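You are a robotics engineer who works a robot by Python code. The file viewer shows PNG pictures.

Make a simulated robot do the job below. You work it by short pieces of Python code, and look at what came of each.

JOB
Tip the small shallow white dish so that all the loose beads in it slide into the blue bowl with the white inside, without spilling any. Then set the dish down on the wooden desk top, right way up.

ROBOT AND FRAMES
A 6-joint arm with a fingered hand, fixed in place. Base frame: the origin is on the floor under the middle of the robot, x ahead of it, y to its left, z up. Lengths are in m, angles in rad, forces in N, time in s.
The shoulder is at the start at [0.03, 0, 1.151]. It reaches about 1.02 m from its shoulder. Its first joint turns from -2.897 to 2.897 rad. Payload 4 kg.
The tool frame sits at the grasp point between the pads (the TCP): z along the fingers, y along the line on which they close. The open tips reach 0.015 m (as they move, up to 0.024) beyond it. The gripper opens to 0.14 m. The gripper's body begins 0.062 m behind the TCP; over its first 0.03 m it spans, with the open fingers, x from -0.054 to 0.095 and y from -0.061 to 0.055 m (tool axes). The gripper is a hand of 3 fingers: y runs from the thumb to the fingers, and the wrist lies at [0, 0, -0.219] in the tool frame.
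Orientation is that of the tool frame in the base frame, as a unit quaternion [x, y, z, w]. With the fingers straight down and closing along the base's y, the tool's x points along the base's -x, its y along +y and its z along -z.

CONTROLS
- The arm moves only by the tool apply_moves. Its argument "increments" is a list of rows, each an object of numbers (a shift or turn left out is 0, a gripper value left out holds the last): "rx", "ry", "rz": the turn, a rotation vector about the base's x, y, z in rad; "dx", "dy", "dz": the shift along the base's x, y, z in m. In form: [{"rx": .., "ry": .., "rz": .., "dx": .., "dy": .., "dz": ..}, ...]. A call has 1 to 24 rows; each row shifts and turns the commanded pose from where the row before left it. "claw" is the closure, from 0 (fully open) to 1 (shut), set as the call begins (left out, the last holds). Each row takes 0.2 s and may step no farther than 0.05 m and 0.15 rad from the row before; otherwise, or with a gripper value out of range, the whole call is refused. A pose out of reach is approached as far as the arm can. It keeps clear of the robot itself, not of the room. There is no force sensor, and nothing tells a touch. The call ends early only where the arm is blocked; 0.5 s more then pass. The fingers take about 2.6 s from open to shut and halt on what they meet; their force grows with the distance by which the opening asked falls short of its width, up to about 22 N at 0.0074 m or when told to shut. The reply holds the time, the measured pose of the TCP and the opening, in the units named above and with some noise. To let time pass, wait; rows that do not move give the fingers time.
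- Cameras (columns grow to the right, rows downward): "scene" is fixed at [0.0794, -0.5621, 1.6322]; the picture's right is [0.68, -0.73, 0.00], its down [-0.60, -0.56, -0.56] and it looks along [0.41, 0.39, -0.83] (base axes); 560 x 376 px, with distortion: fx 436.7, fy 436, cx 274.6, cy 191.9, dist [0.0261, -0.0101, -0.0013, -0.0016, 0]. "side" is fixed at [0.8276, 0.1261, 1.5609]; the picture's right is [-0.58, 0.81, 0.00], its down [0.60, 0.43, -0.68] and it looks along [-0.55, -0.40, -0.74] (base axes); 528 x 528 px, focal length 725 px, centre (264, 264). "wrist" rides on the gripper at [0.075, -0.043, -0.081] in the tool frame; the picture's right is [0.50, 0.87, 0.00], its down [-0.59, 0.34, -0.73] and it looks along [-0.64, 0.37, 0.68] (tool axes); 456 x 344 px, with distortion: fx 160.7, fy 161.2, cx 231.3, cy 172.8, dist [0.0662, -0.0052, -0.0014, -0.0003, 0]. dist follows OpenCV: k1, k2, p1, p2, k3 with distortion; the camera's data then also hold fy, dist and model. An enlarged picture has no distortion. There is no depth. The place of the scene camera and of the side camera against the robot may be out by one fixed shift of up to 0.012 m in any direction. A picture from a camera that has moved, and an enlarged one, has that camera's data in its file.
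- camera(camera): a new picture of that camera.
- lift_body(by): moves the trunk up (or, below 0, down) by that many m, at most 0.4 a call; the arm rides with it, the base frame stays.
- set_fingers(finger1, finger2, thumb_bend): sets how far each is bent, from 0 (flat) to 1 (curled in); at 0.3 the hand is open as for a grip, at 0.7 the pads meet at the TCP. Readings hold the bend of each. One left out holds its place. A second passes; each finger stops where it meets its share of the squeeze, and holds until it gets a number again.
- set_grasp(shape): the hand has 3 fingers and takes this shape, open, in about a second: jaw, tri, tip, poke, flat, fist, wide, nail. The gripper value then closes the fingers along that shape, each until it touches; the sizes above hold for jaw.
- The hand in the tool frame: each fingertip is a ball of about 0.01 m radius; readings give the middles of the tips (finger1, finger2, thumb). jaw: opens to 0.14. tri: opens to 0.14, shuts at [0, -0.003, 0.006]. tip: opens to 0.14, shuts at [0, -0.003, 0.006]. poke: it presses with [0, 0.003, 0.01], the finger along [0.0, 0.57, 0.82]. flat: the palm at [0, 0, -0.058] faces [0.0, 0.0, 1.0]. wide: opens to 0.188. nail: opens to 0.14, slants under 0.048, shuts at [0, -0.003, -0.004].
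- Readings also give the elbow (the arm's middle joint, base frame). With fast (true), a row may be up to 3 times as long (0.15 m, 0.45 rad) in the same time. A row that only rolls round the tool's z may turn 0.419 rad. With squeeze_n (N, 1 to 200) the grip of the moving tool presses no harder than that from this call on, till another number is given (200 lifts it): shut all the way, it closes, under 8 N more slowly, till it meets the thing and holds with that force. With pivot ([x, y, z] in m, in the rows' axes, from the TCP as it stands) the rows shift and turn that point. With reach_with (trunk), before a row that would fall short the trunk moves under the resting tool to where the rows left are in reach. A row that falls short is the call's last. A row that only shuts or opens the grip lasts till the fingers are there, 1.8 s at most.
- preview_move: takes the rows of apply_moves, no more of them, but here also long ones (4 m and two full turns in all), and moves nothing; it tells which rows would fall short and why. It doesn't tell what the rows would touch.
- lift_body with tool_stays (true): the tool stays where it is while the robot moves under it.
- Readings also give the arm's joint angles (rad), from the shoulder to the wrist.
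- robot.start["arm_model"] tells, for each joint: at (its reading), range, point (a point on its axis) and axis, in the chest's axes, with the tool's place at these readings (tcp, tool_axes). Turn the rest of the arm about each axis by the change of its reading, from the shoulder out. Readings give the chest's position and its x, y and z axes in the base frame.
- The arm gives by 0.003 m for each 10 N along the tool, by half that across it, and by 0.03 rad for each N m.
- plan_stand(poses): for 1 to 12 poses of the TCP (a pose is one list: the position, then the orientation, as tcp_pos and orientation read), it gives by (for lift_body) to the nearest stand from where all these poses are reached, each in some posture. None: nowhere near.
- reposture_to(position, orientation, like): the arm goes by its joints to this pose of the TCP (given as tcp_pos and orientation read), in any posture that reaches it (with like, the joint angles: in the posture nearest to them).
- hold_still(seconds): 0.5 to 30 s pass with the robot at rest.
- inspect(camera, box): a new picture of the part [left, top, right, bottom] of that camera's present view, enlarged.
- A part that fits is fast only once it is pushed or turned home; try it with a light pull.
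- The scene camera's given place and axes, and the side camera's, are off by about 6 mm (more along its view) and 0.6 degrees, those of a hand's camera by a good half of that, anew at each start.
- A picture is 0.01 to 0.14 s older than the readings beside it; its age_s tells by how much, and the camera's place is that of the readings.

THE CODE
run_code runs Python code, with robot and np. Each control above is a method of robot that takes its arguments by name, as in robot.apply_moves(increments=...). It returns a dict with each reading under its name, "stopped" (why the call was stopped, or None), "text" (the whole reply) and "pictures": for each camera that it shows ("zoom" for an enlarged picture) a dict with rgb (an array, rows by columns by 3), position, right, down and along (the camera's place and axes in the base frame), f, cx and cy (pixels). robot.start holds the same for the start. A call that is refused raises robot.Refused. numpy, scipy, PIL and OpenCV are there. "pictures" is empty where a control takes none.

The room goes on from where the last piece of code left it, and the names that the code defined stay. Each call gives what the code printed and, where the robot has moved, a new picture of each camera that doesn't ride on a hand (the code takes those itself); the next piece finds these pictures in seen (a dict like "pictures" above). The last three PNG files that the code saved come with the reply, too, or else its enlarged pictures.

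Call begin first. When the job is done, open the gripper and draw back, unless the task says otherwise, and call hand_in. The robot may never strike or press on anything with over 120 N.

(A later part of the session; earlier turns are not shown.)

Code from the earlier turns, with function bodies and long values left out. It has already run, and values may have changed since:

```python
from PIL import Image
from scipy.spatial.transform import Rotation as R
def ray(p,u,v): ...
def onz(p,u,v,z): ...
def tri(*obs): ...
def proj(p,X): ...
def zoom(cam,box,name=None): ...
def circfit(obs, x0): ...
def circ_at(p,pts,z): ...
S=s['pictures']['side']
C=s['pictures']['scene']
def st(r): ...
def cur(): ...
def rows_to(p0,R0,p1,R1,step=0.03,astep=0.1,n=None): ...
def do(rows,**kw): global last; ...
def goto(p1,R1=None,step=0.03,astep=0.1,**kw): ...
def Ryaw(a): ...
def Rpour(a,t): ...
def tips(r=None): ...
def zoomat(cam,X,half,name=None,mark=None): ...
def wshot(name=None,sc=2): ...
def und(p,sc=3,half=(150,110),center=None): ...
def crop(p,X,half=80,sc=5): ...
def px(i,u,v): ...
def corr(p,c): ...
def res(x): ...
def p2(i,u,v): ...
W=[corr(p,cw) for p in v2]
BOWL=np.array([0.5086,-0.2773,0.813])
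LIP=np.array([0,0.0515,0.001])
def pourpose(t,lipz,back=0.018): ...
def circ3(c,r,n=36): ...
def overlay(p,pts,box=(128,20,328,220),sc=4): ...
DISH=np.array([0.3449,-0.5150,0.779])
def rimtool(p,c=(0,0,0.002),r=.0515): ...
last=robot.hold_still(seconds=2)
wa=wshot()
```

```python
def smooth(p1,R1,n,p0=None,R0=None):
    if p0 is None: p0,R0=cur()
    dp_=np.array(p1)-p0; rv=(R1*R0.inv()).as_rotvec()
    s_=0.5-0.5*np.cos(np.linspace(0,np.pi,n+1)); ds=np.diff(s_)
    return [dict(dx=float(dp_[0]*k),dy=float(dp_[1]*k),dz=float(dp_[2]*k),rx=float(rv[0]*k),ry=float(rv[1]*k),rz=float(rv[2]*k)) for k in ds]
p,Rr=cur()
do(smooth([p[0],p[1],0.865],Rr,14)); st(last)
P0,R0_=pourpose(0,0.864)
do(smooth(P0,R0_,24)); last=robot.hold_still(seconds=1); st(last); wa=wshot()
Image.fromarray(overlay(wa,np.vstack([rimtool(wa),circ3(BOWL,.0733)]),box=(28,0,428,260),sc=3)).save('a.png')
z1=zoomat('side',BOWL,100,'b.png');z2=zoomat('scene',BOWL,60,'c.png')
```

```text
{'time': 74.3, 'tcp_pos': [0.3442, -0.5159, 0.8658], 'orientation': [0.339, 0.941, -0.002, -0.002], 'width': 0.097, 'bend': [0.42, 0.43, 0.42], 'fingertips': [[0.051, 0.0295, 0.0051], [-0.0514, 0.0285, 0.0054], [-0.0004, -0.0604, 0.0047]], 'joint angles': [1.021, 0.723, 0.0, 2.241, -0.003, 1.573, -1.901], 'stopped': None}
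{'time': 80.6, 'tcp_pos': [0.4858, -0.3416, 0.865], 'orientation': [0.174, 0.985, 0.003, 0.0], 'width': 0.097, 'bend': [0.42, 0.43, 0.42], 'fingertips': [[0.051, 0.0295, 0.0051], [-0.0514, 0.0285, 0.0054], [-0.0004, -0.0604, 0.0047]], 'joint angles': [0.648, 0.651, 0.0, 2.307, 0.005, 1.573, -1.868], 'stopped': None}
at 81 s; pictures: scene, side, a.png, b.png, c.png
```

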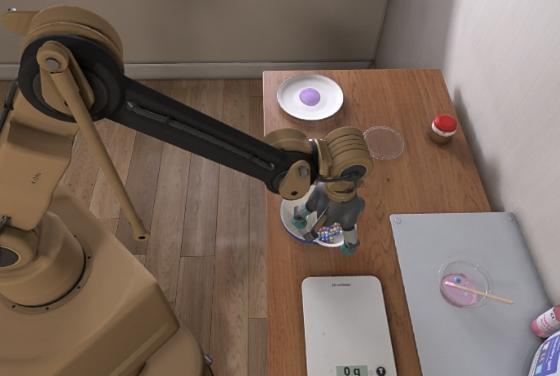

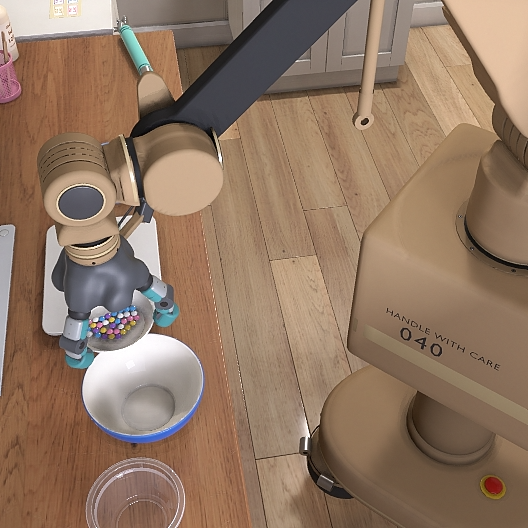

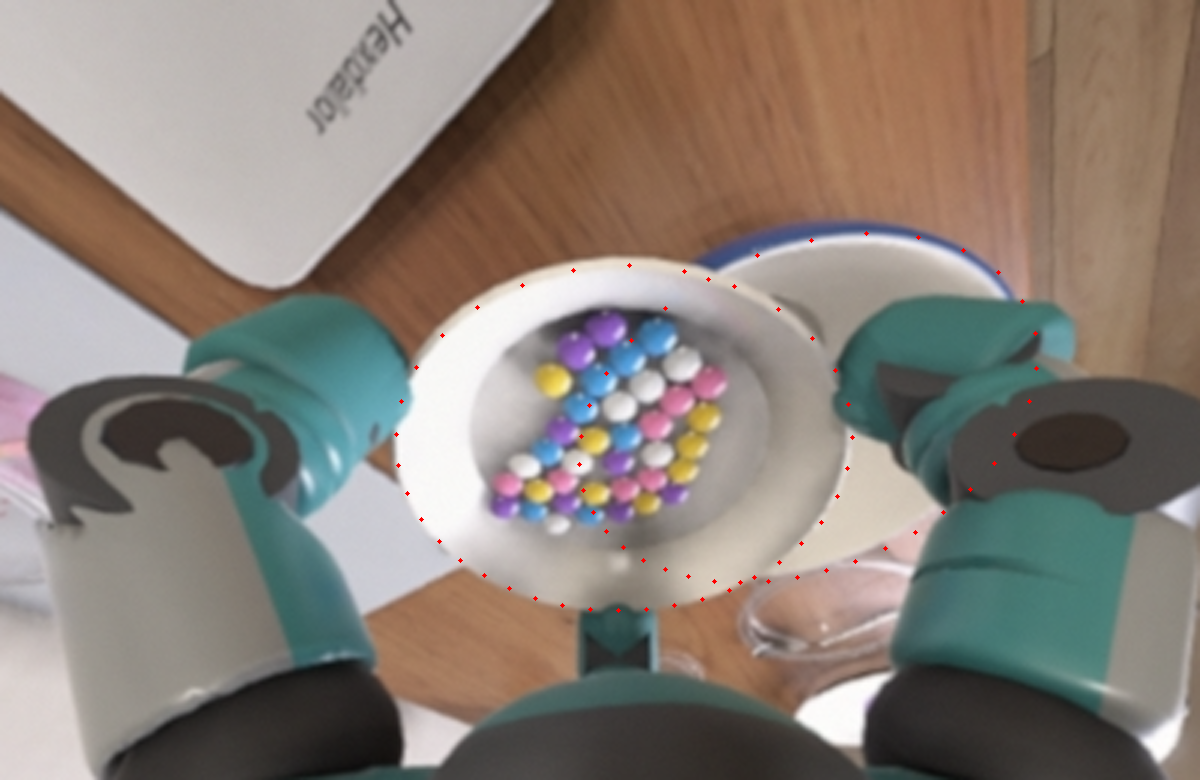

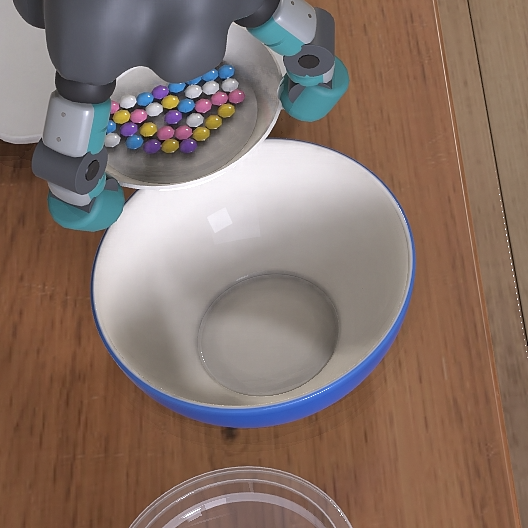

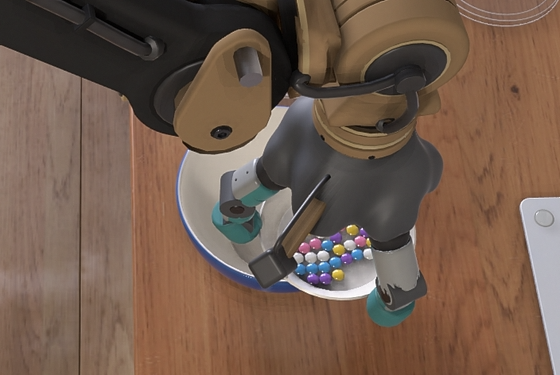

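```python
state=[0,0.864,0.018]
def pour_to(t1,z1_,n,back=0.018):
    global state
    s_=0.5-0.5*np.cos(np.linspace(0,np.pi,n+1))
    poses=[pourpose(state[0]+(t1-state[0])*k,state[1]+(z1_-state[1])*k,state[2]+(back-state[2])*k) for k in s_]
    rows=[]
    for A,B in zip(poses[:-1],poses[1:]): rows+=rows_to(A[0],A[1],B[0],B[1],n=1)
    state=[t1,z1_,back]
    do(rows)
def report():
    p,Rr=cur(); lip=p+Rr.apply(LIP); print('tilt',np.degrees(np.arccos(-Rr.apply([0,0,1])[2])).round(1),'lip',lip.round(4),'lip-bowl',(lip-BOWL).round(4),'tips z',tips()[:,2].round(4)); st(last)
def look():
    global wa
    wa=wshot()
    Image.fromarray(overlay(wa,rimtool(wa),box=(28,0,428,260),sc=3)).save('a.png')
    zoomat('side',BOWL,100,'b.png');zoomat('scene',BOWL,60,'c.png')
pour_to(25,0.835,22); last=robot.hold_still(seconds=1); report(); look()
```

```text
tilt 24.6 lip [ 0.5038 -0.2939  0.8359] lip-bowl [-0.0048 -0.0166  0.0229] tips z [0.8413 0.8415 0.8792]
{'time': 86.5, 'tcp_pos': [0.4878, -0.3375, 0.8583], 'orientation': [0.171, 0.962, -0.21, -0.037], 'width': 0.097, 'bend': [0.42, 0.43, 0.42], 'fingertips': [[0.051, 0.0295, 0.0051], [-0.0514, 0.0285, 0.0054], [-0.0004, -0.0604, 0.0047]], 'joint angles': [0.478, 0.663, 0.0, 2.409, -0.426, 1.517, -1.686], 'stopped': None}
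at 87 s; pictures: scene, side, a.png, b.png, c.png
```

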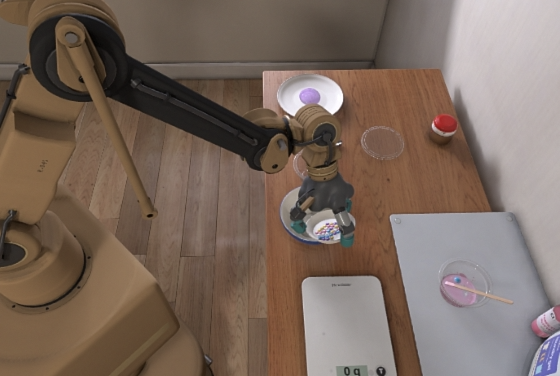

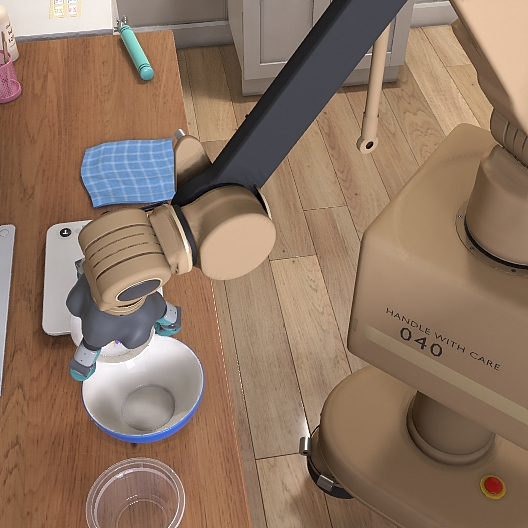

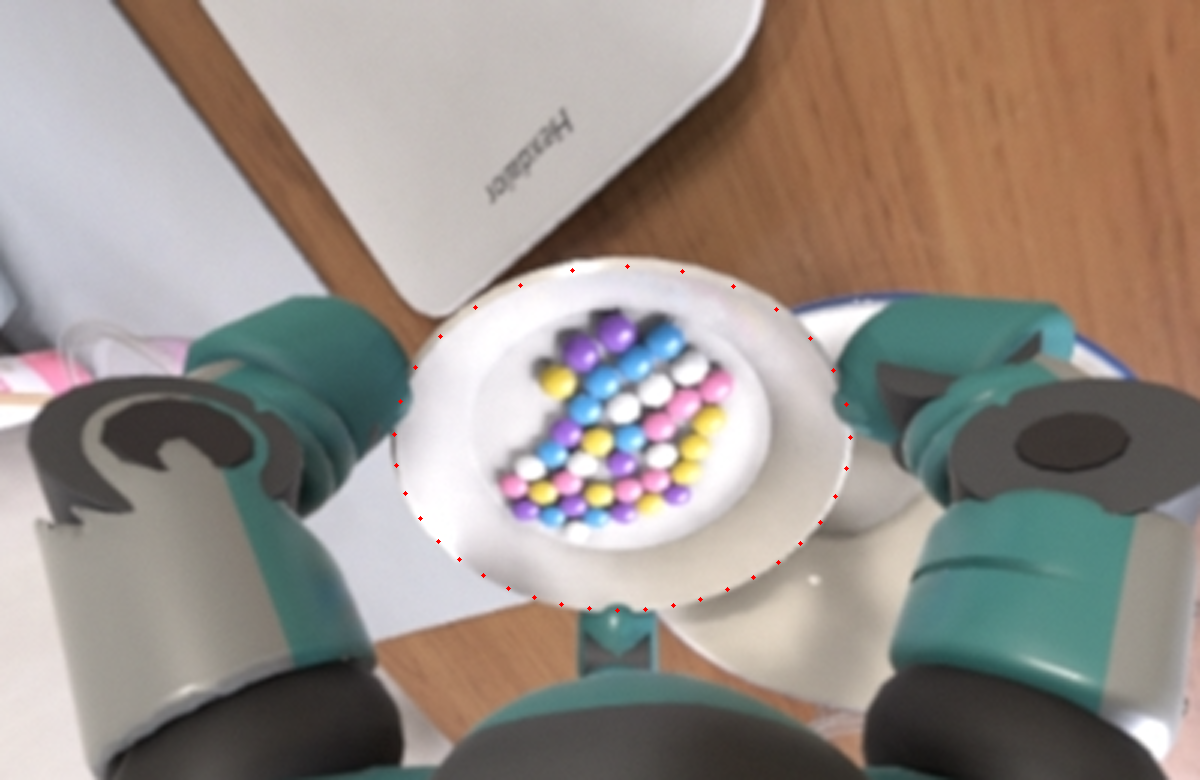

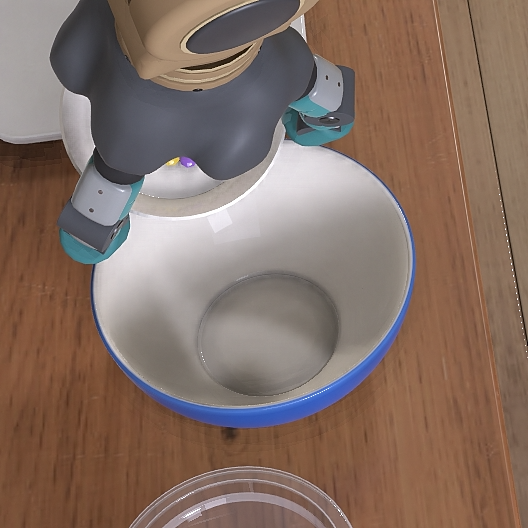

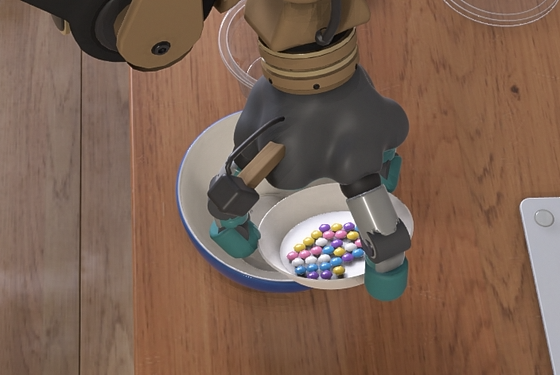

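```python
pour_to(45,0.826,24,back=0.014); last=robot.hold_still(seconds=1.5); report(); look()
```

```text
tilt 44.7 lip [ 0.5039 -0.29    0.8286] lip-bowl [-0.0047 -0.0127  0.0156] tips z [0.8409 0.8418 0.9047]
{'time': 93.4, 'tcp_pos': [0.4915, -0.3237, 0.8655], 'orientation': [0.161, 0.911, -0.375, -0.064], 'width': 0.0969, 'bend': [0.42, 0.43, 0.42], 'fingertips': [[0.051, 0.0295, 0.0051], [-0.0514, 0.0285, 0.0054], [-0.0004, -0.0604, 0.0047]], 'joint angles': [0.335, 0.737, 0.0, 2.506, -0.782, 1.576, -1.56], 'stopped': None}
at 93 s; pictures: scene, side, a.png, b.png, c.png
```

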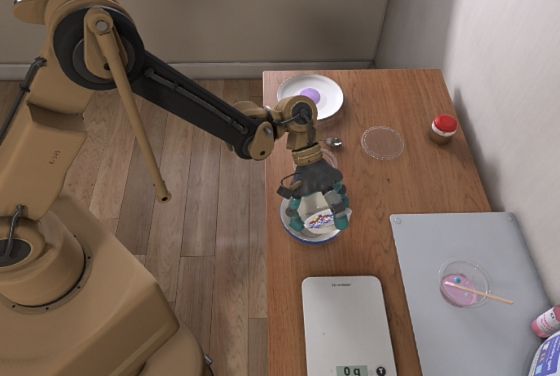

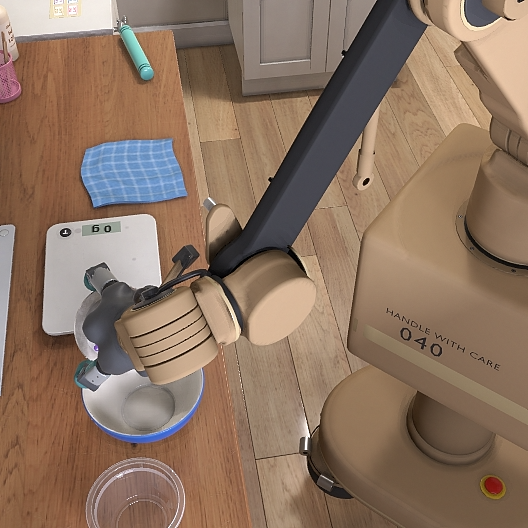

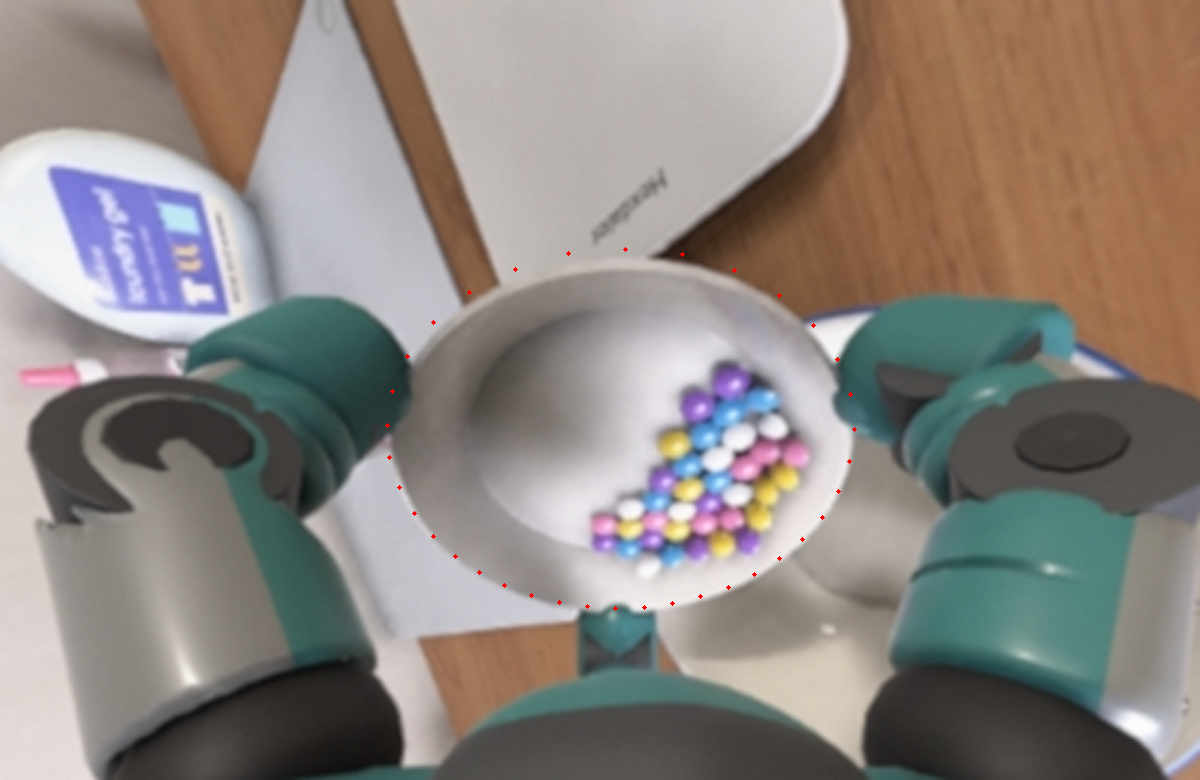

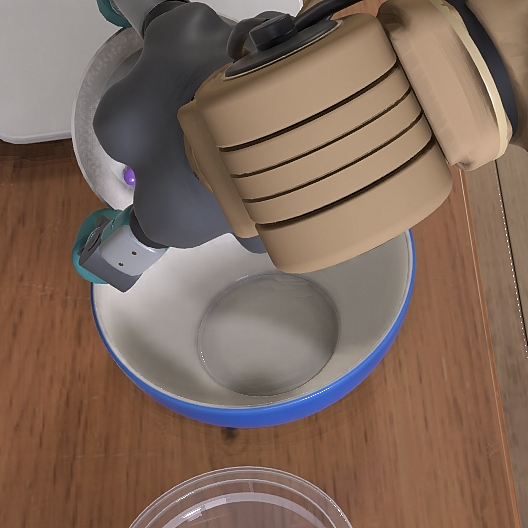

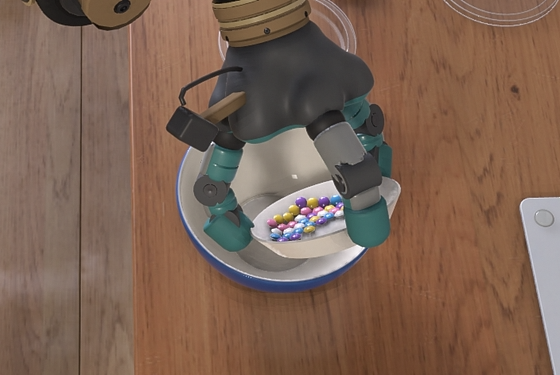

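```python
pour_to(52,0.821,12,back=0.012); pour_to(62,0.820,22,back=0.012); last=robot.hold_still(seconds=1.5); report(); look()
```

```text
tilt 61.8 lip [ 0.5052 -0.2882  0.8206] lip-bowl [-0.0034 -0.0109  0.0076] tips z [0.8377 0.839  0.9174]
{'time': 102.9, 'tcp_pos': [0.497, -0.3102, 0.8664], 'orientation': [0.149, 0.845, -0.506, -0.086], 'width': 0.0969, 'bend': [0.42, 0.43, 0.42], 'fingertips': [[0.051, 0.0295, 0.0051], [-0.0514, 0.0285, 0.0054], [-0.0004, -0.0604, 0.0047]], 'joint angles': [0.237, 0.855, 0.0, 2.602, -1.075, 1.665, -1.515], 'stopped': None}
at 103 s; pictures: scene, side, a.png, b.png, c.png
```

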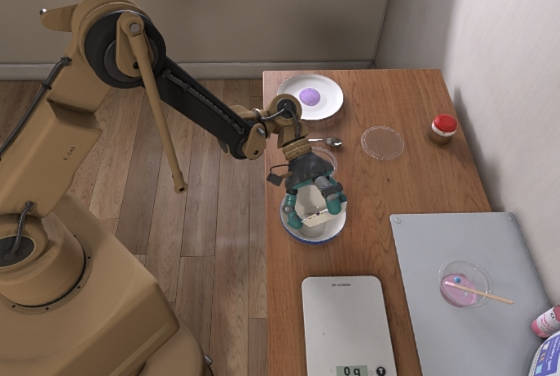

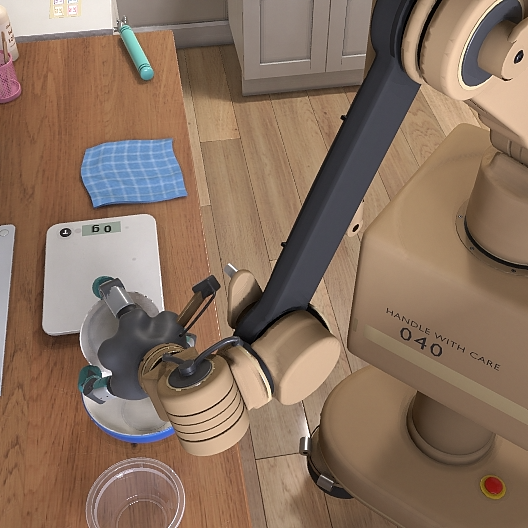

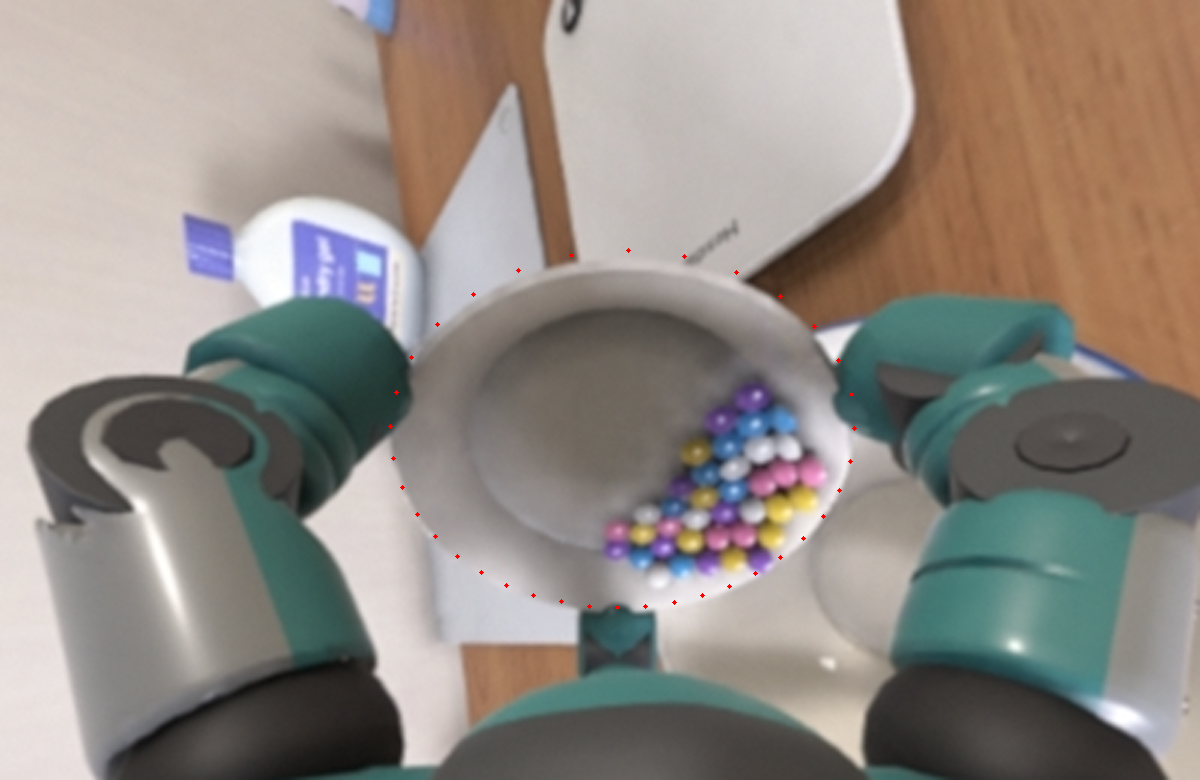

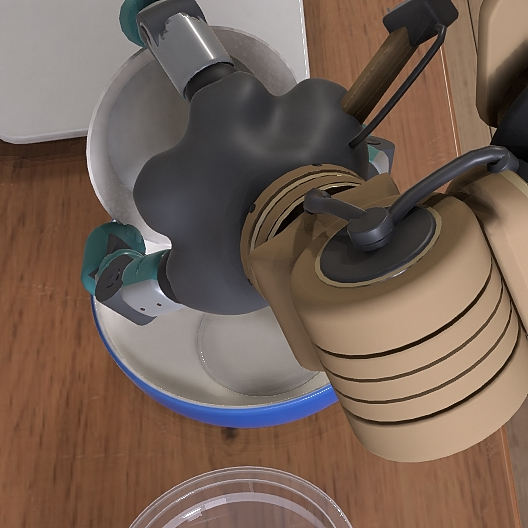

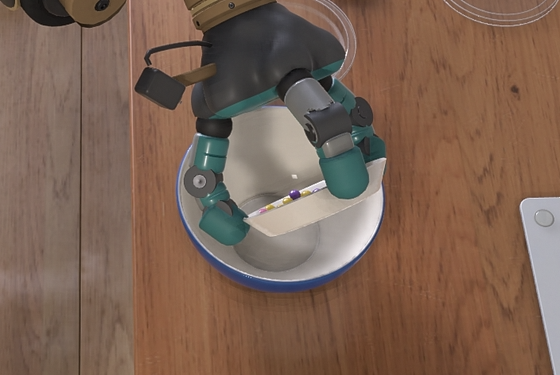

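```python
pour_to(74,0.8205,24,back=0.012); last=robot.hold_still(seconds=2); report(); look()
```

```text
tilt 73.7 lip [ 0.5056 -0.2897  0.8216] lip-bowl [-0.003  -0.0124  0.0086] tips z [0.8412 0.8422 0.9279]
{'time': 110.2, 'tcp_pos': [0.5007, -0.3023, 0.8713], 'orientation': [0.14, 0.788, -0.591, -0.101], 'width': 0.0966, 'bend': [0.42, 0.43, 0.42], 'fingertips': [[0.051, 0.0295, 0.0051], [-0.0505, 0.0293, 0.0048], [-0.0004, -0.0604, 0.0047]], 'joint angles': [0.188, 0.953, 0.0, 2.665, -1.283, 1.717, -1.52], 'stopped': None}
at 110 s; pictures: scene, side, a.png, b.png, c.png
```

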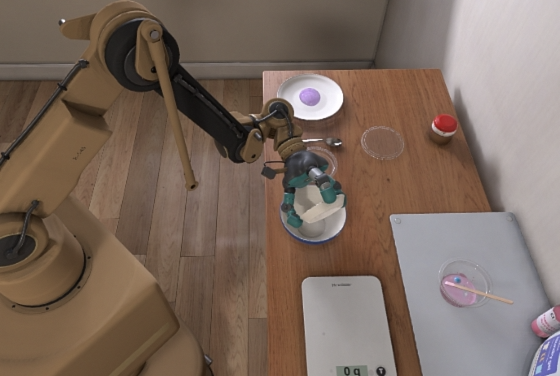

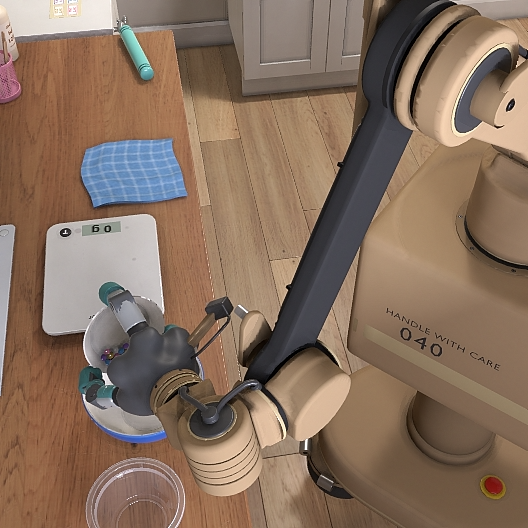

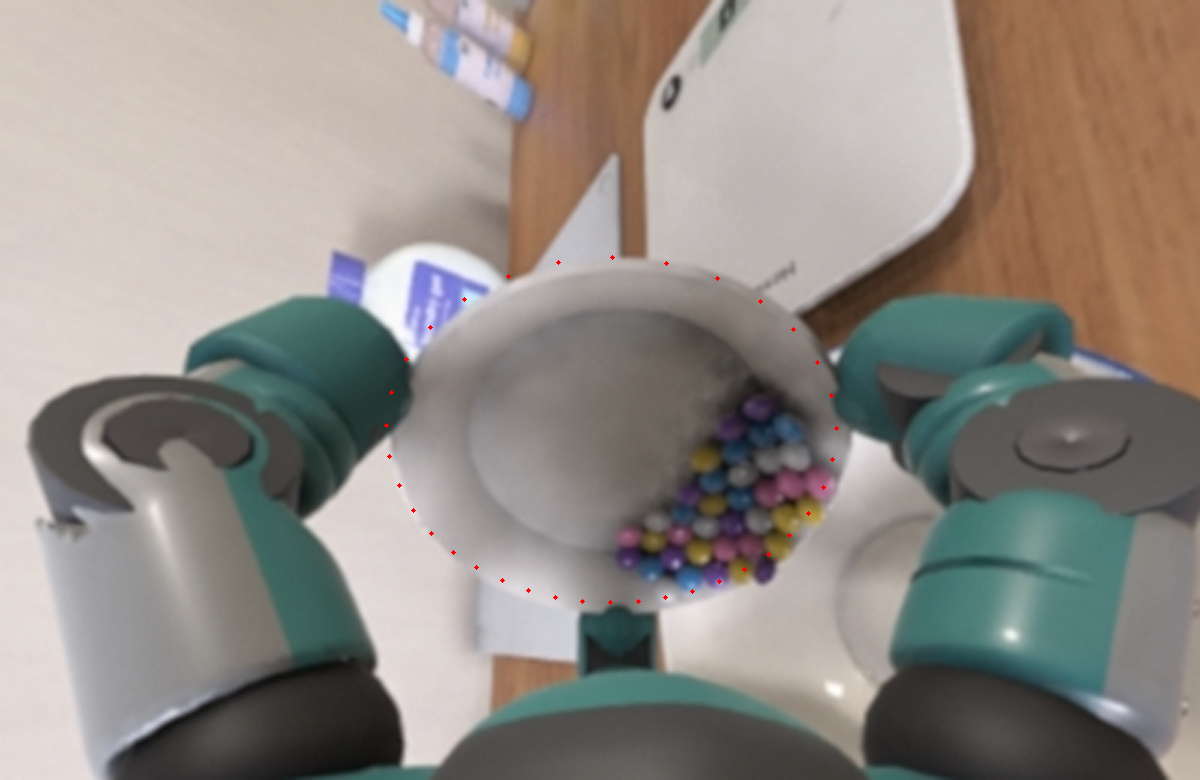

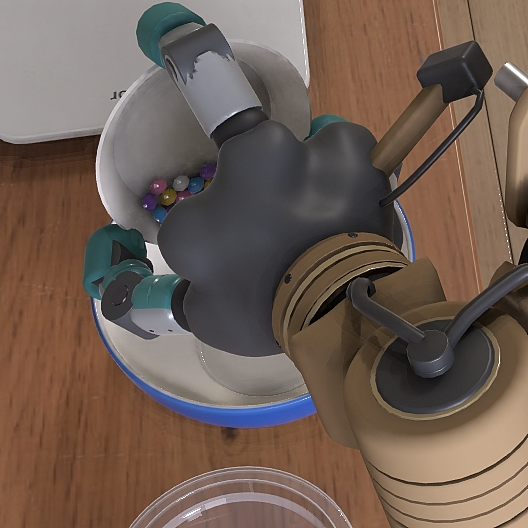

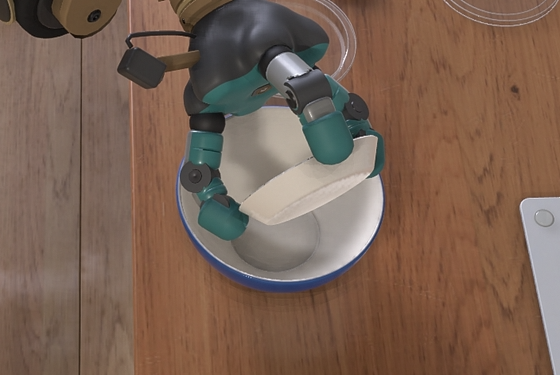

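```python
pour_to(79,0.8215,16,back=0.012); last=robot.hold_still(seconds=1.5); w79=wshot()
pour_to(84,0.824,16,back=0.012); last=robot.hold_still(seconds=2); report(); look()
```

```text
tilt 83.7 lip [ 0.5049 -0.2894  0.8245] lip-bowl [-0.0037 -0.0121  0.0115] tips z [0.8457 0.8464 0.9353]
{'time': 121.1, 'tcp_pos': [0.5031, -0.2937, 0.8758], 'orientation': [0.128, 0.734, -0.658, -0.112], 'width': 0.0966, 'bend': [0.42, 0.43, 0.42], 'fingertips': [[0.051, 0.0295, 0.0051], [-0.0505, 0.0293, 0.0048], [-0.0004, -0.0604, 0.0047]], 'joint angles': [0.161, 1.035, 0.0, 2.712, -1.457, 1.752, -1.545], 'stopped': None}
at 121 s; pictures: scene, side, a.png, b.png, c.png
```

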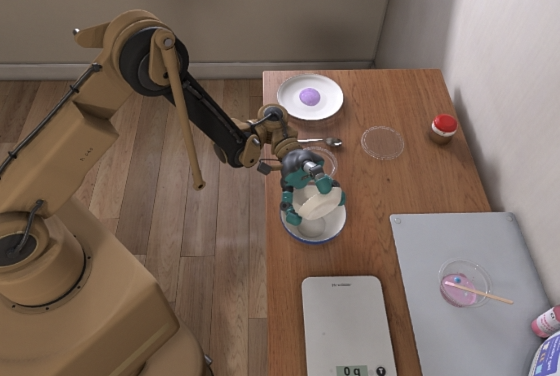

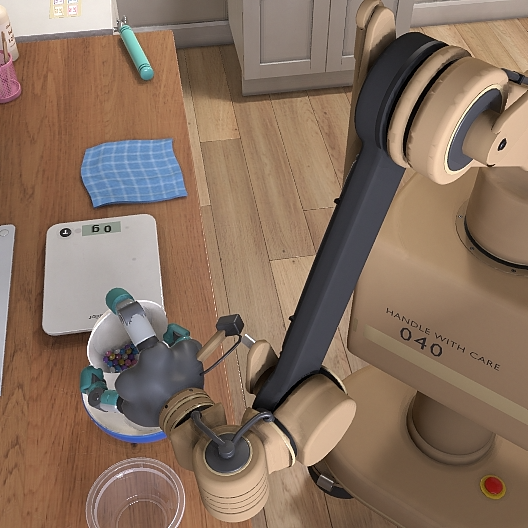

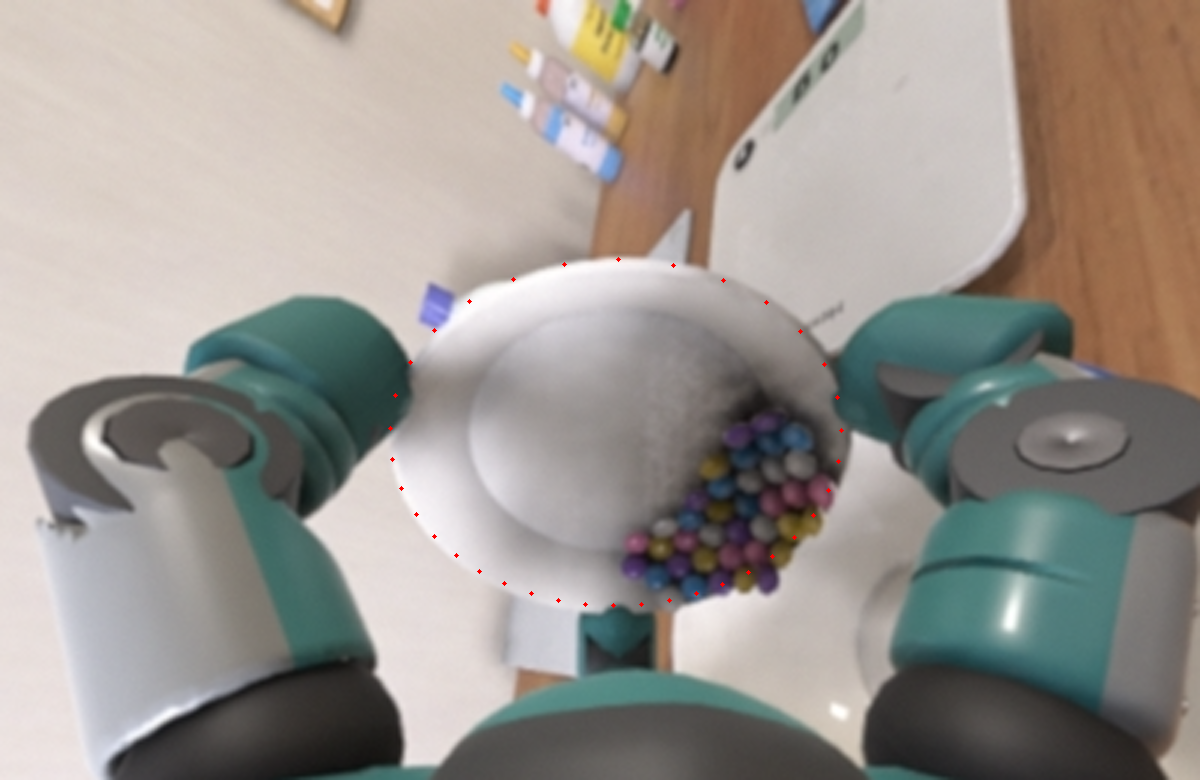

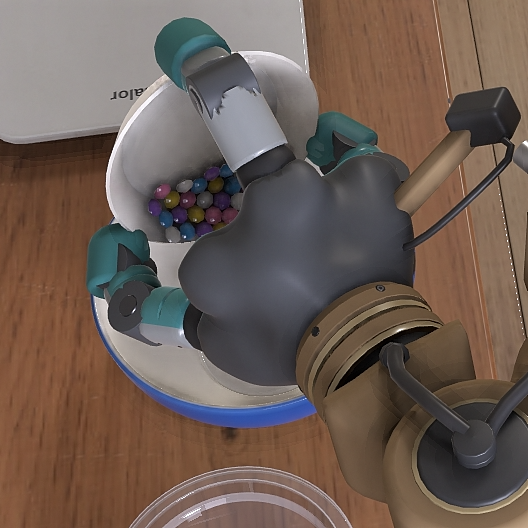

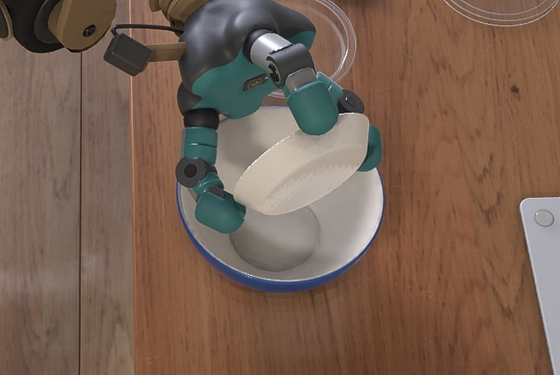

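```python
path=[pourpose(*state)]+[pourpose(t,z,0.012) for t,z in ((92,0.827),(100,0.838),(110,0.853),(120,0.872))]
rows=[]
for A,B in zip(path[:-1],path[1:]): rows+=rows_to(A[0],A[1],B[0],B[1],n=1)
print(robot.preview_move(increments=rows)['text'])
pour_to(92,0.827,24,back=0.012); last=robot.hold_still(seconds=3); report(); look()
```

```text
every row is in reach
fingertips at the last pose, as now bent (base frame): [[0.459, -0.265, 0.894], [0.554, -0.298, 0.895], [0.522, -0.24, 0.972]]
tilt 92.1 lip [ 0.5045 -0.2894  0.8275] lip-bowl [-0.0041 -0.0121  0.0145] tips z [0.8496 0.85   0.9379]
{'time': 129.4, 'tcp_pos': [0.5054, -0.2867, 0.8789], 'orientation': [-0.12, -0.684, 0.709, 0.124], 'width': 0.0966, 'bend': [0.42, 0.43, 0.42], 'fingertips': [[0.051, 0.0295, 0.0051], [-0.0513, 0.0291, 0.0047], [0.0003, -0.0589, 0.0052]], 'joint angles': [0.147, 1.112, 0.0, 2.747, -1.606, 1.772, -1.578], 'stopped': None}
at 129 s; pictures: scene, side, a.png, b.png, c.png
```

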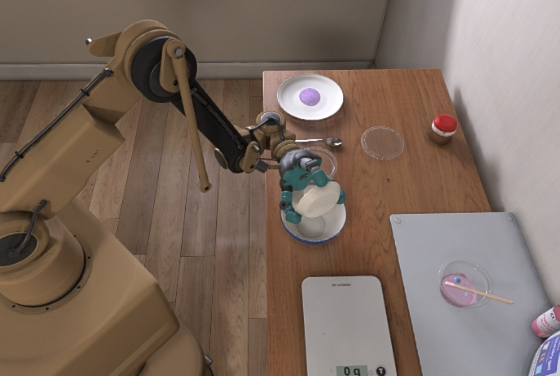

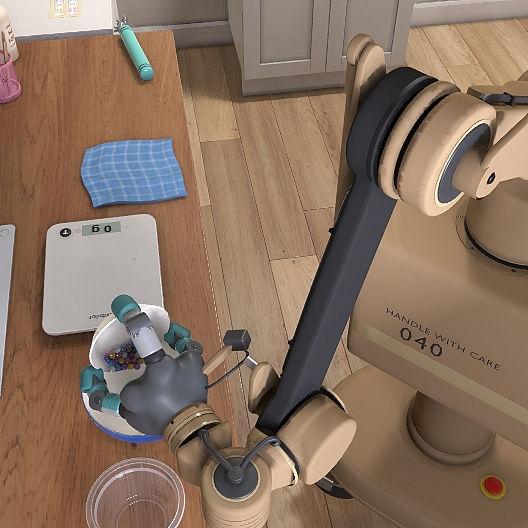

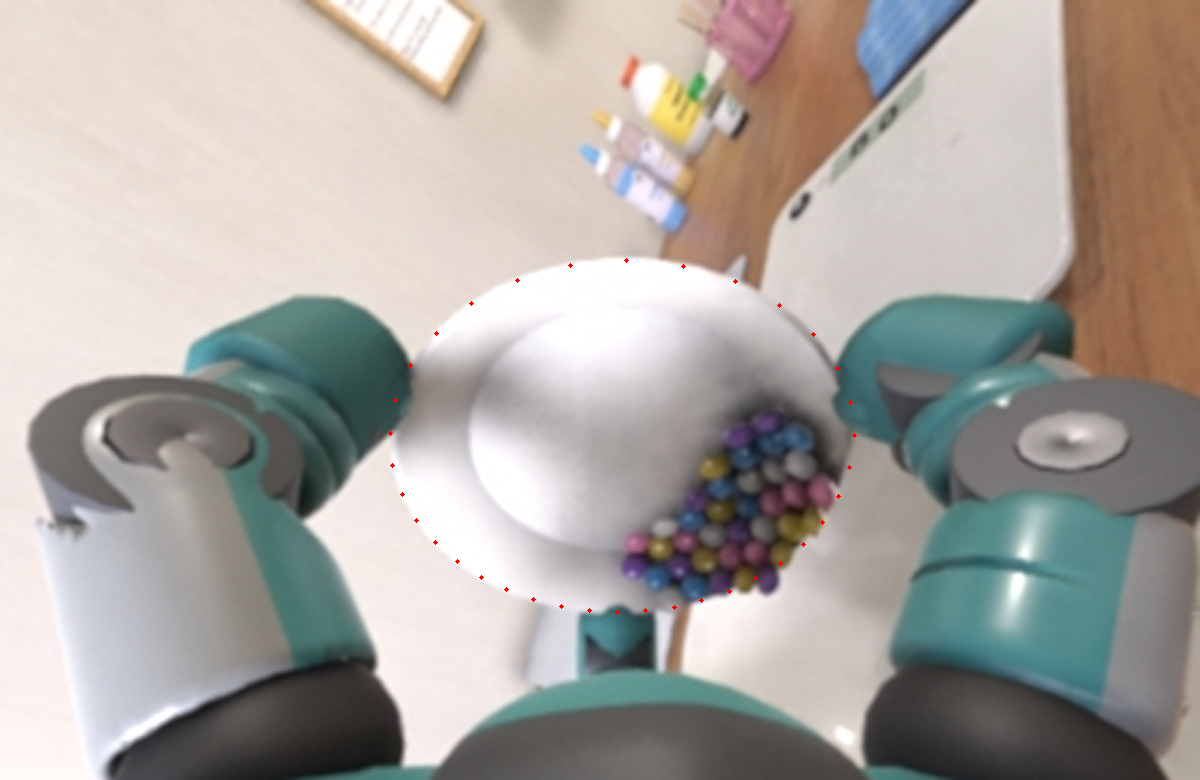

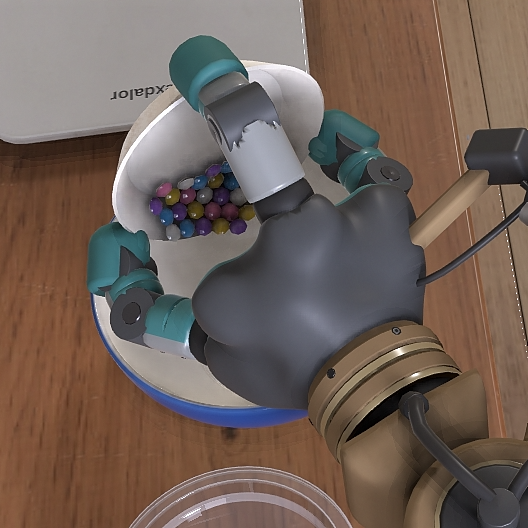

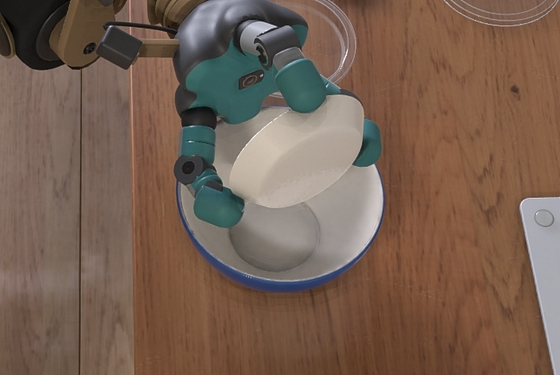

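```python
pour_to(101,0.838,24,back=0.010); last=robot.hold_still(seconds=2); report(); look()
```

```text
tilt 100.7 lip [ 0.5046 -0.2878  0.8395] lip-bowl [-0.004  -0.0105  0.0265] tips z [0.8616 0.8625 0.9487]
{'time': 136.7, 'tcp_pos': [0.5079, -0.2778, 0.8899], 'orientation': [-0.112, -0.628, 0.759, 0.131], 'width': 0.0965, 'bend': [0.42, 0.43, 0.42], 'fingertips': [[0.051, 0.0295, 0.0051], [-0.0513, 0.0291, 0.0047], [0.0003, -0.0589, 0.0052]], 'joint angles': [0.134, 1.169, 0.0, 2.773, -1.761, 1.778, -1.604], 'stopped': None}
at 137 s; pictures: scene, side, a.png, b.png, c.png
```

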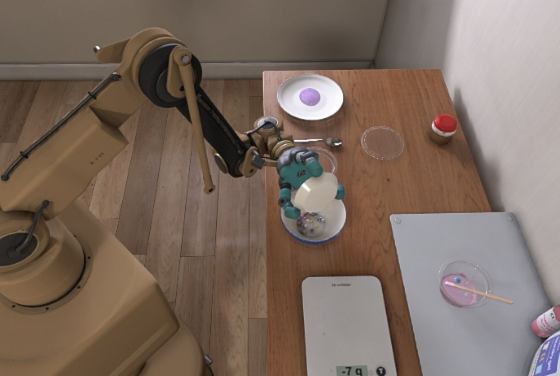

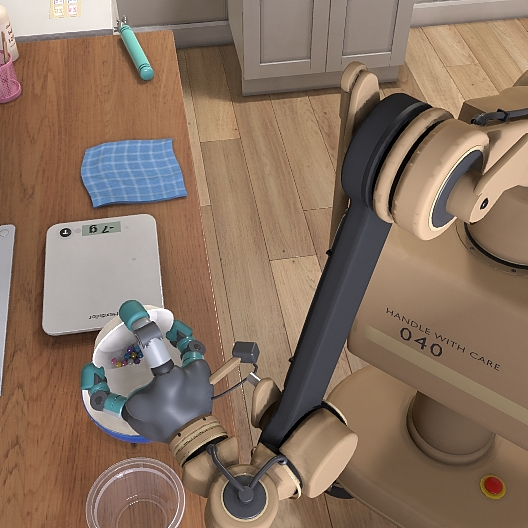

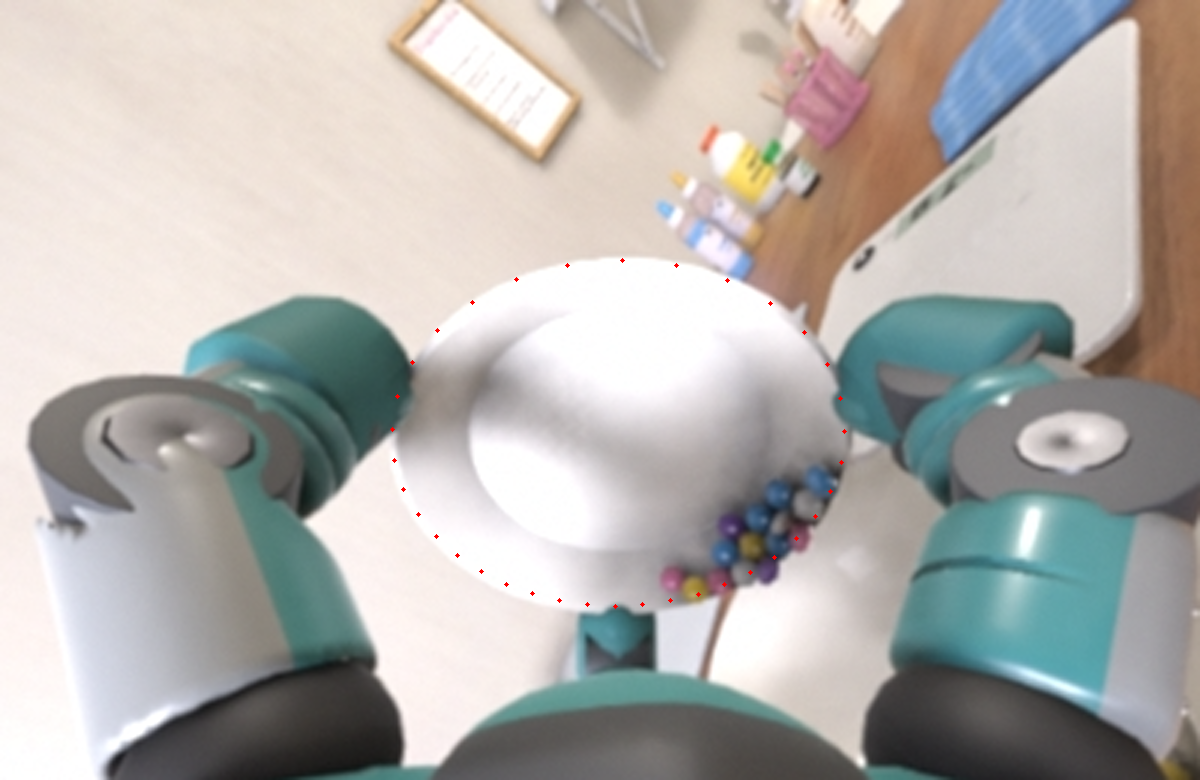

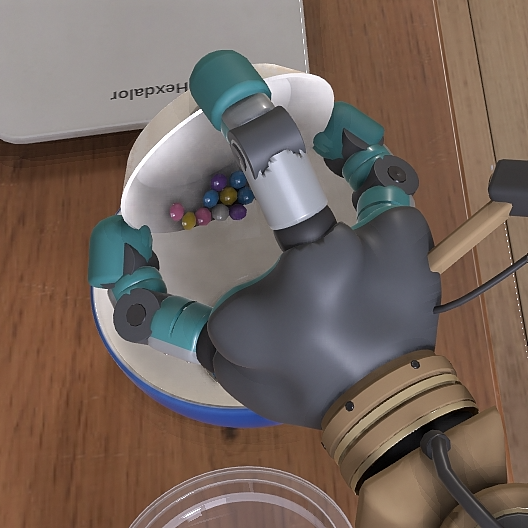

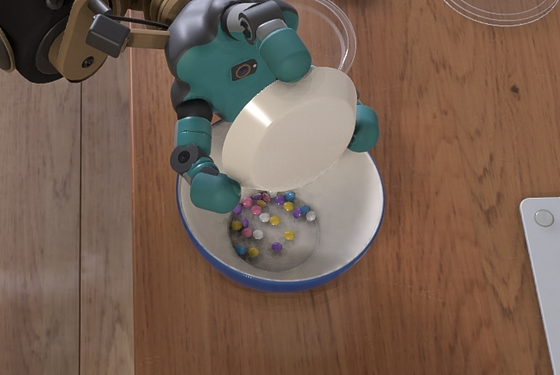

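```python
def along_axis(p,u,v,P,ax):
    o,d=ray(p,u,v); A=np.stack([ax,-d],1); t=np.linalg.lstsq(A,o-P,rcond=None)[0]; return t[0].round(4),np.linalg.norm(P+ax*t[0]-o-d*t[1]).round(4)
Wp=np.array([0.3903,-0.4738,0.8789+0.219]); ax=np.array([np.sin(.922),np.cos(.922),0])
print('cap lower side',along_axis(S,44,99,Wp,ax),'cap cable side',along_axis(C,378,258,Wp,ax))
print('px size',np.linalg.norm(Wp-S['position'])/725)
print(circfit([(W[1],[p2(1,*q) for q in [(1154,350),(1200,262),(1280,236),(1365,300),(1310,385),(1220,415)]]),(W[0],[p2(0,*q) for q in [(447,435),(480,380),(550,360),(620,405),(580,458),(500,478)]]),(S,[(86,510),(135,458),(185,500)]),(C,[(293,165),(315,147),(338,165),(316,184)])],[.63,-.185,.785,.057]))
for t,z in ((101,.838),(110,.853),(115,.863),(120,.874)):
    P,Rr=pourpose(t,z,0.01); print(t,'wrist',(P+Rr.apply([0,0,-.219])).round(3),'flange',(P+Rr.apply([0,0,-.14])).round(3),'body',(P+Rr.apply([0,.055,-.085])).round(3))
zoom('scene',[200,90,380,210],'a.png'); zoom('side',[60,330,258,528],'b.png');
```

```text
cap lower side (np.float64(0.0376), np.float64(0.0091)) cap cable side (np.float64(-0.0299), np.float64(0.006))
px size 0.0012067824970738337
(array([ 0.62438936, -0.18873484,  0.79702389,  0.05448745]), np.float64(0.0024785646294778634))
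101 wrist [ 0.582 -0.075  0.847] flange [ 0.556 -0.147  0.862] body [ 0.534 -0.208  0.818]
110 wrist [ 0.582 -0.076  0.826] flange [ 0.557 -0.146  0.853] body [ 0.532 -0.212  0.82 ]
115 wrist [ 0.581 -0.079  0.817] flange [ 0.556 -0.146  0.85 ] body [ 0.531 -0.215  0.823]
120 wrist [ 0.579 -0.083  0.809] flange [ 0.556 -0.148  0.848] body [ 0.53  -0.218  0.828]
at 137 s; pictures: a.png, b.png
```

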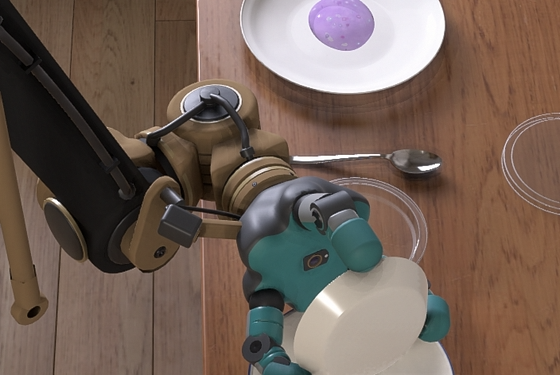

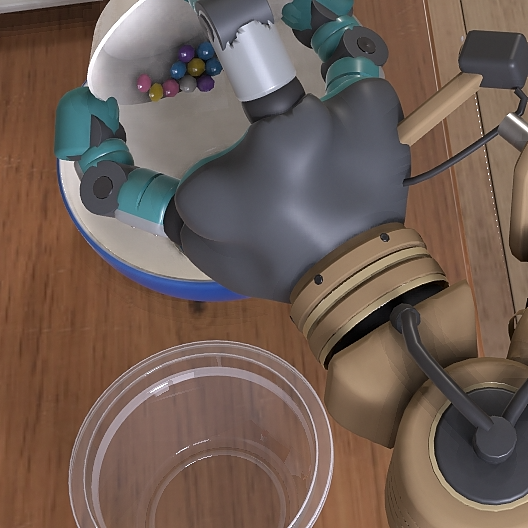

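```python
pour_to(110,0.853,24,back=0.010); last=robot.hold_still(seconds=2); report(); look()
```

```text
tilt 109.8 lip [ 0.505  -0.2871  0.8542] lip-bowl [-0.0036 -0.0098  0.0412] tips z [0.8763 0.8765 0.9595]
{'time': 144.7, 'tcp_pos': [0.5112, -0.2698, 0.9023], 'orientation': [-0.099, -0.567, 0.806, 0.141], 'width': 0.0965, 'bend': [0.42, 0.43, 0.42], 'fingertips': [[0.051, 0.0295, 0.0051], [-0.0513, 0.0291, 0.0047], [0.0003, -0.0589, 0.0052]], 'joint angles': [0.136, 1.223, 0.0, 2.796, -1.923, 1.768, -1.642], 'stopped': None}
at 145 s; pictures: scene, side, a.png, b.png, c.png
```

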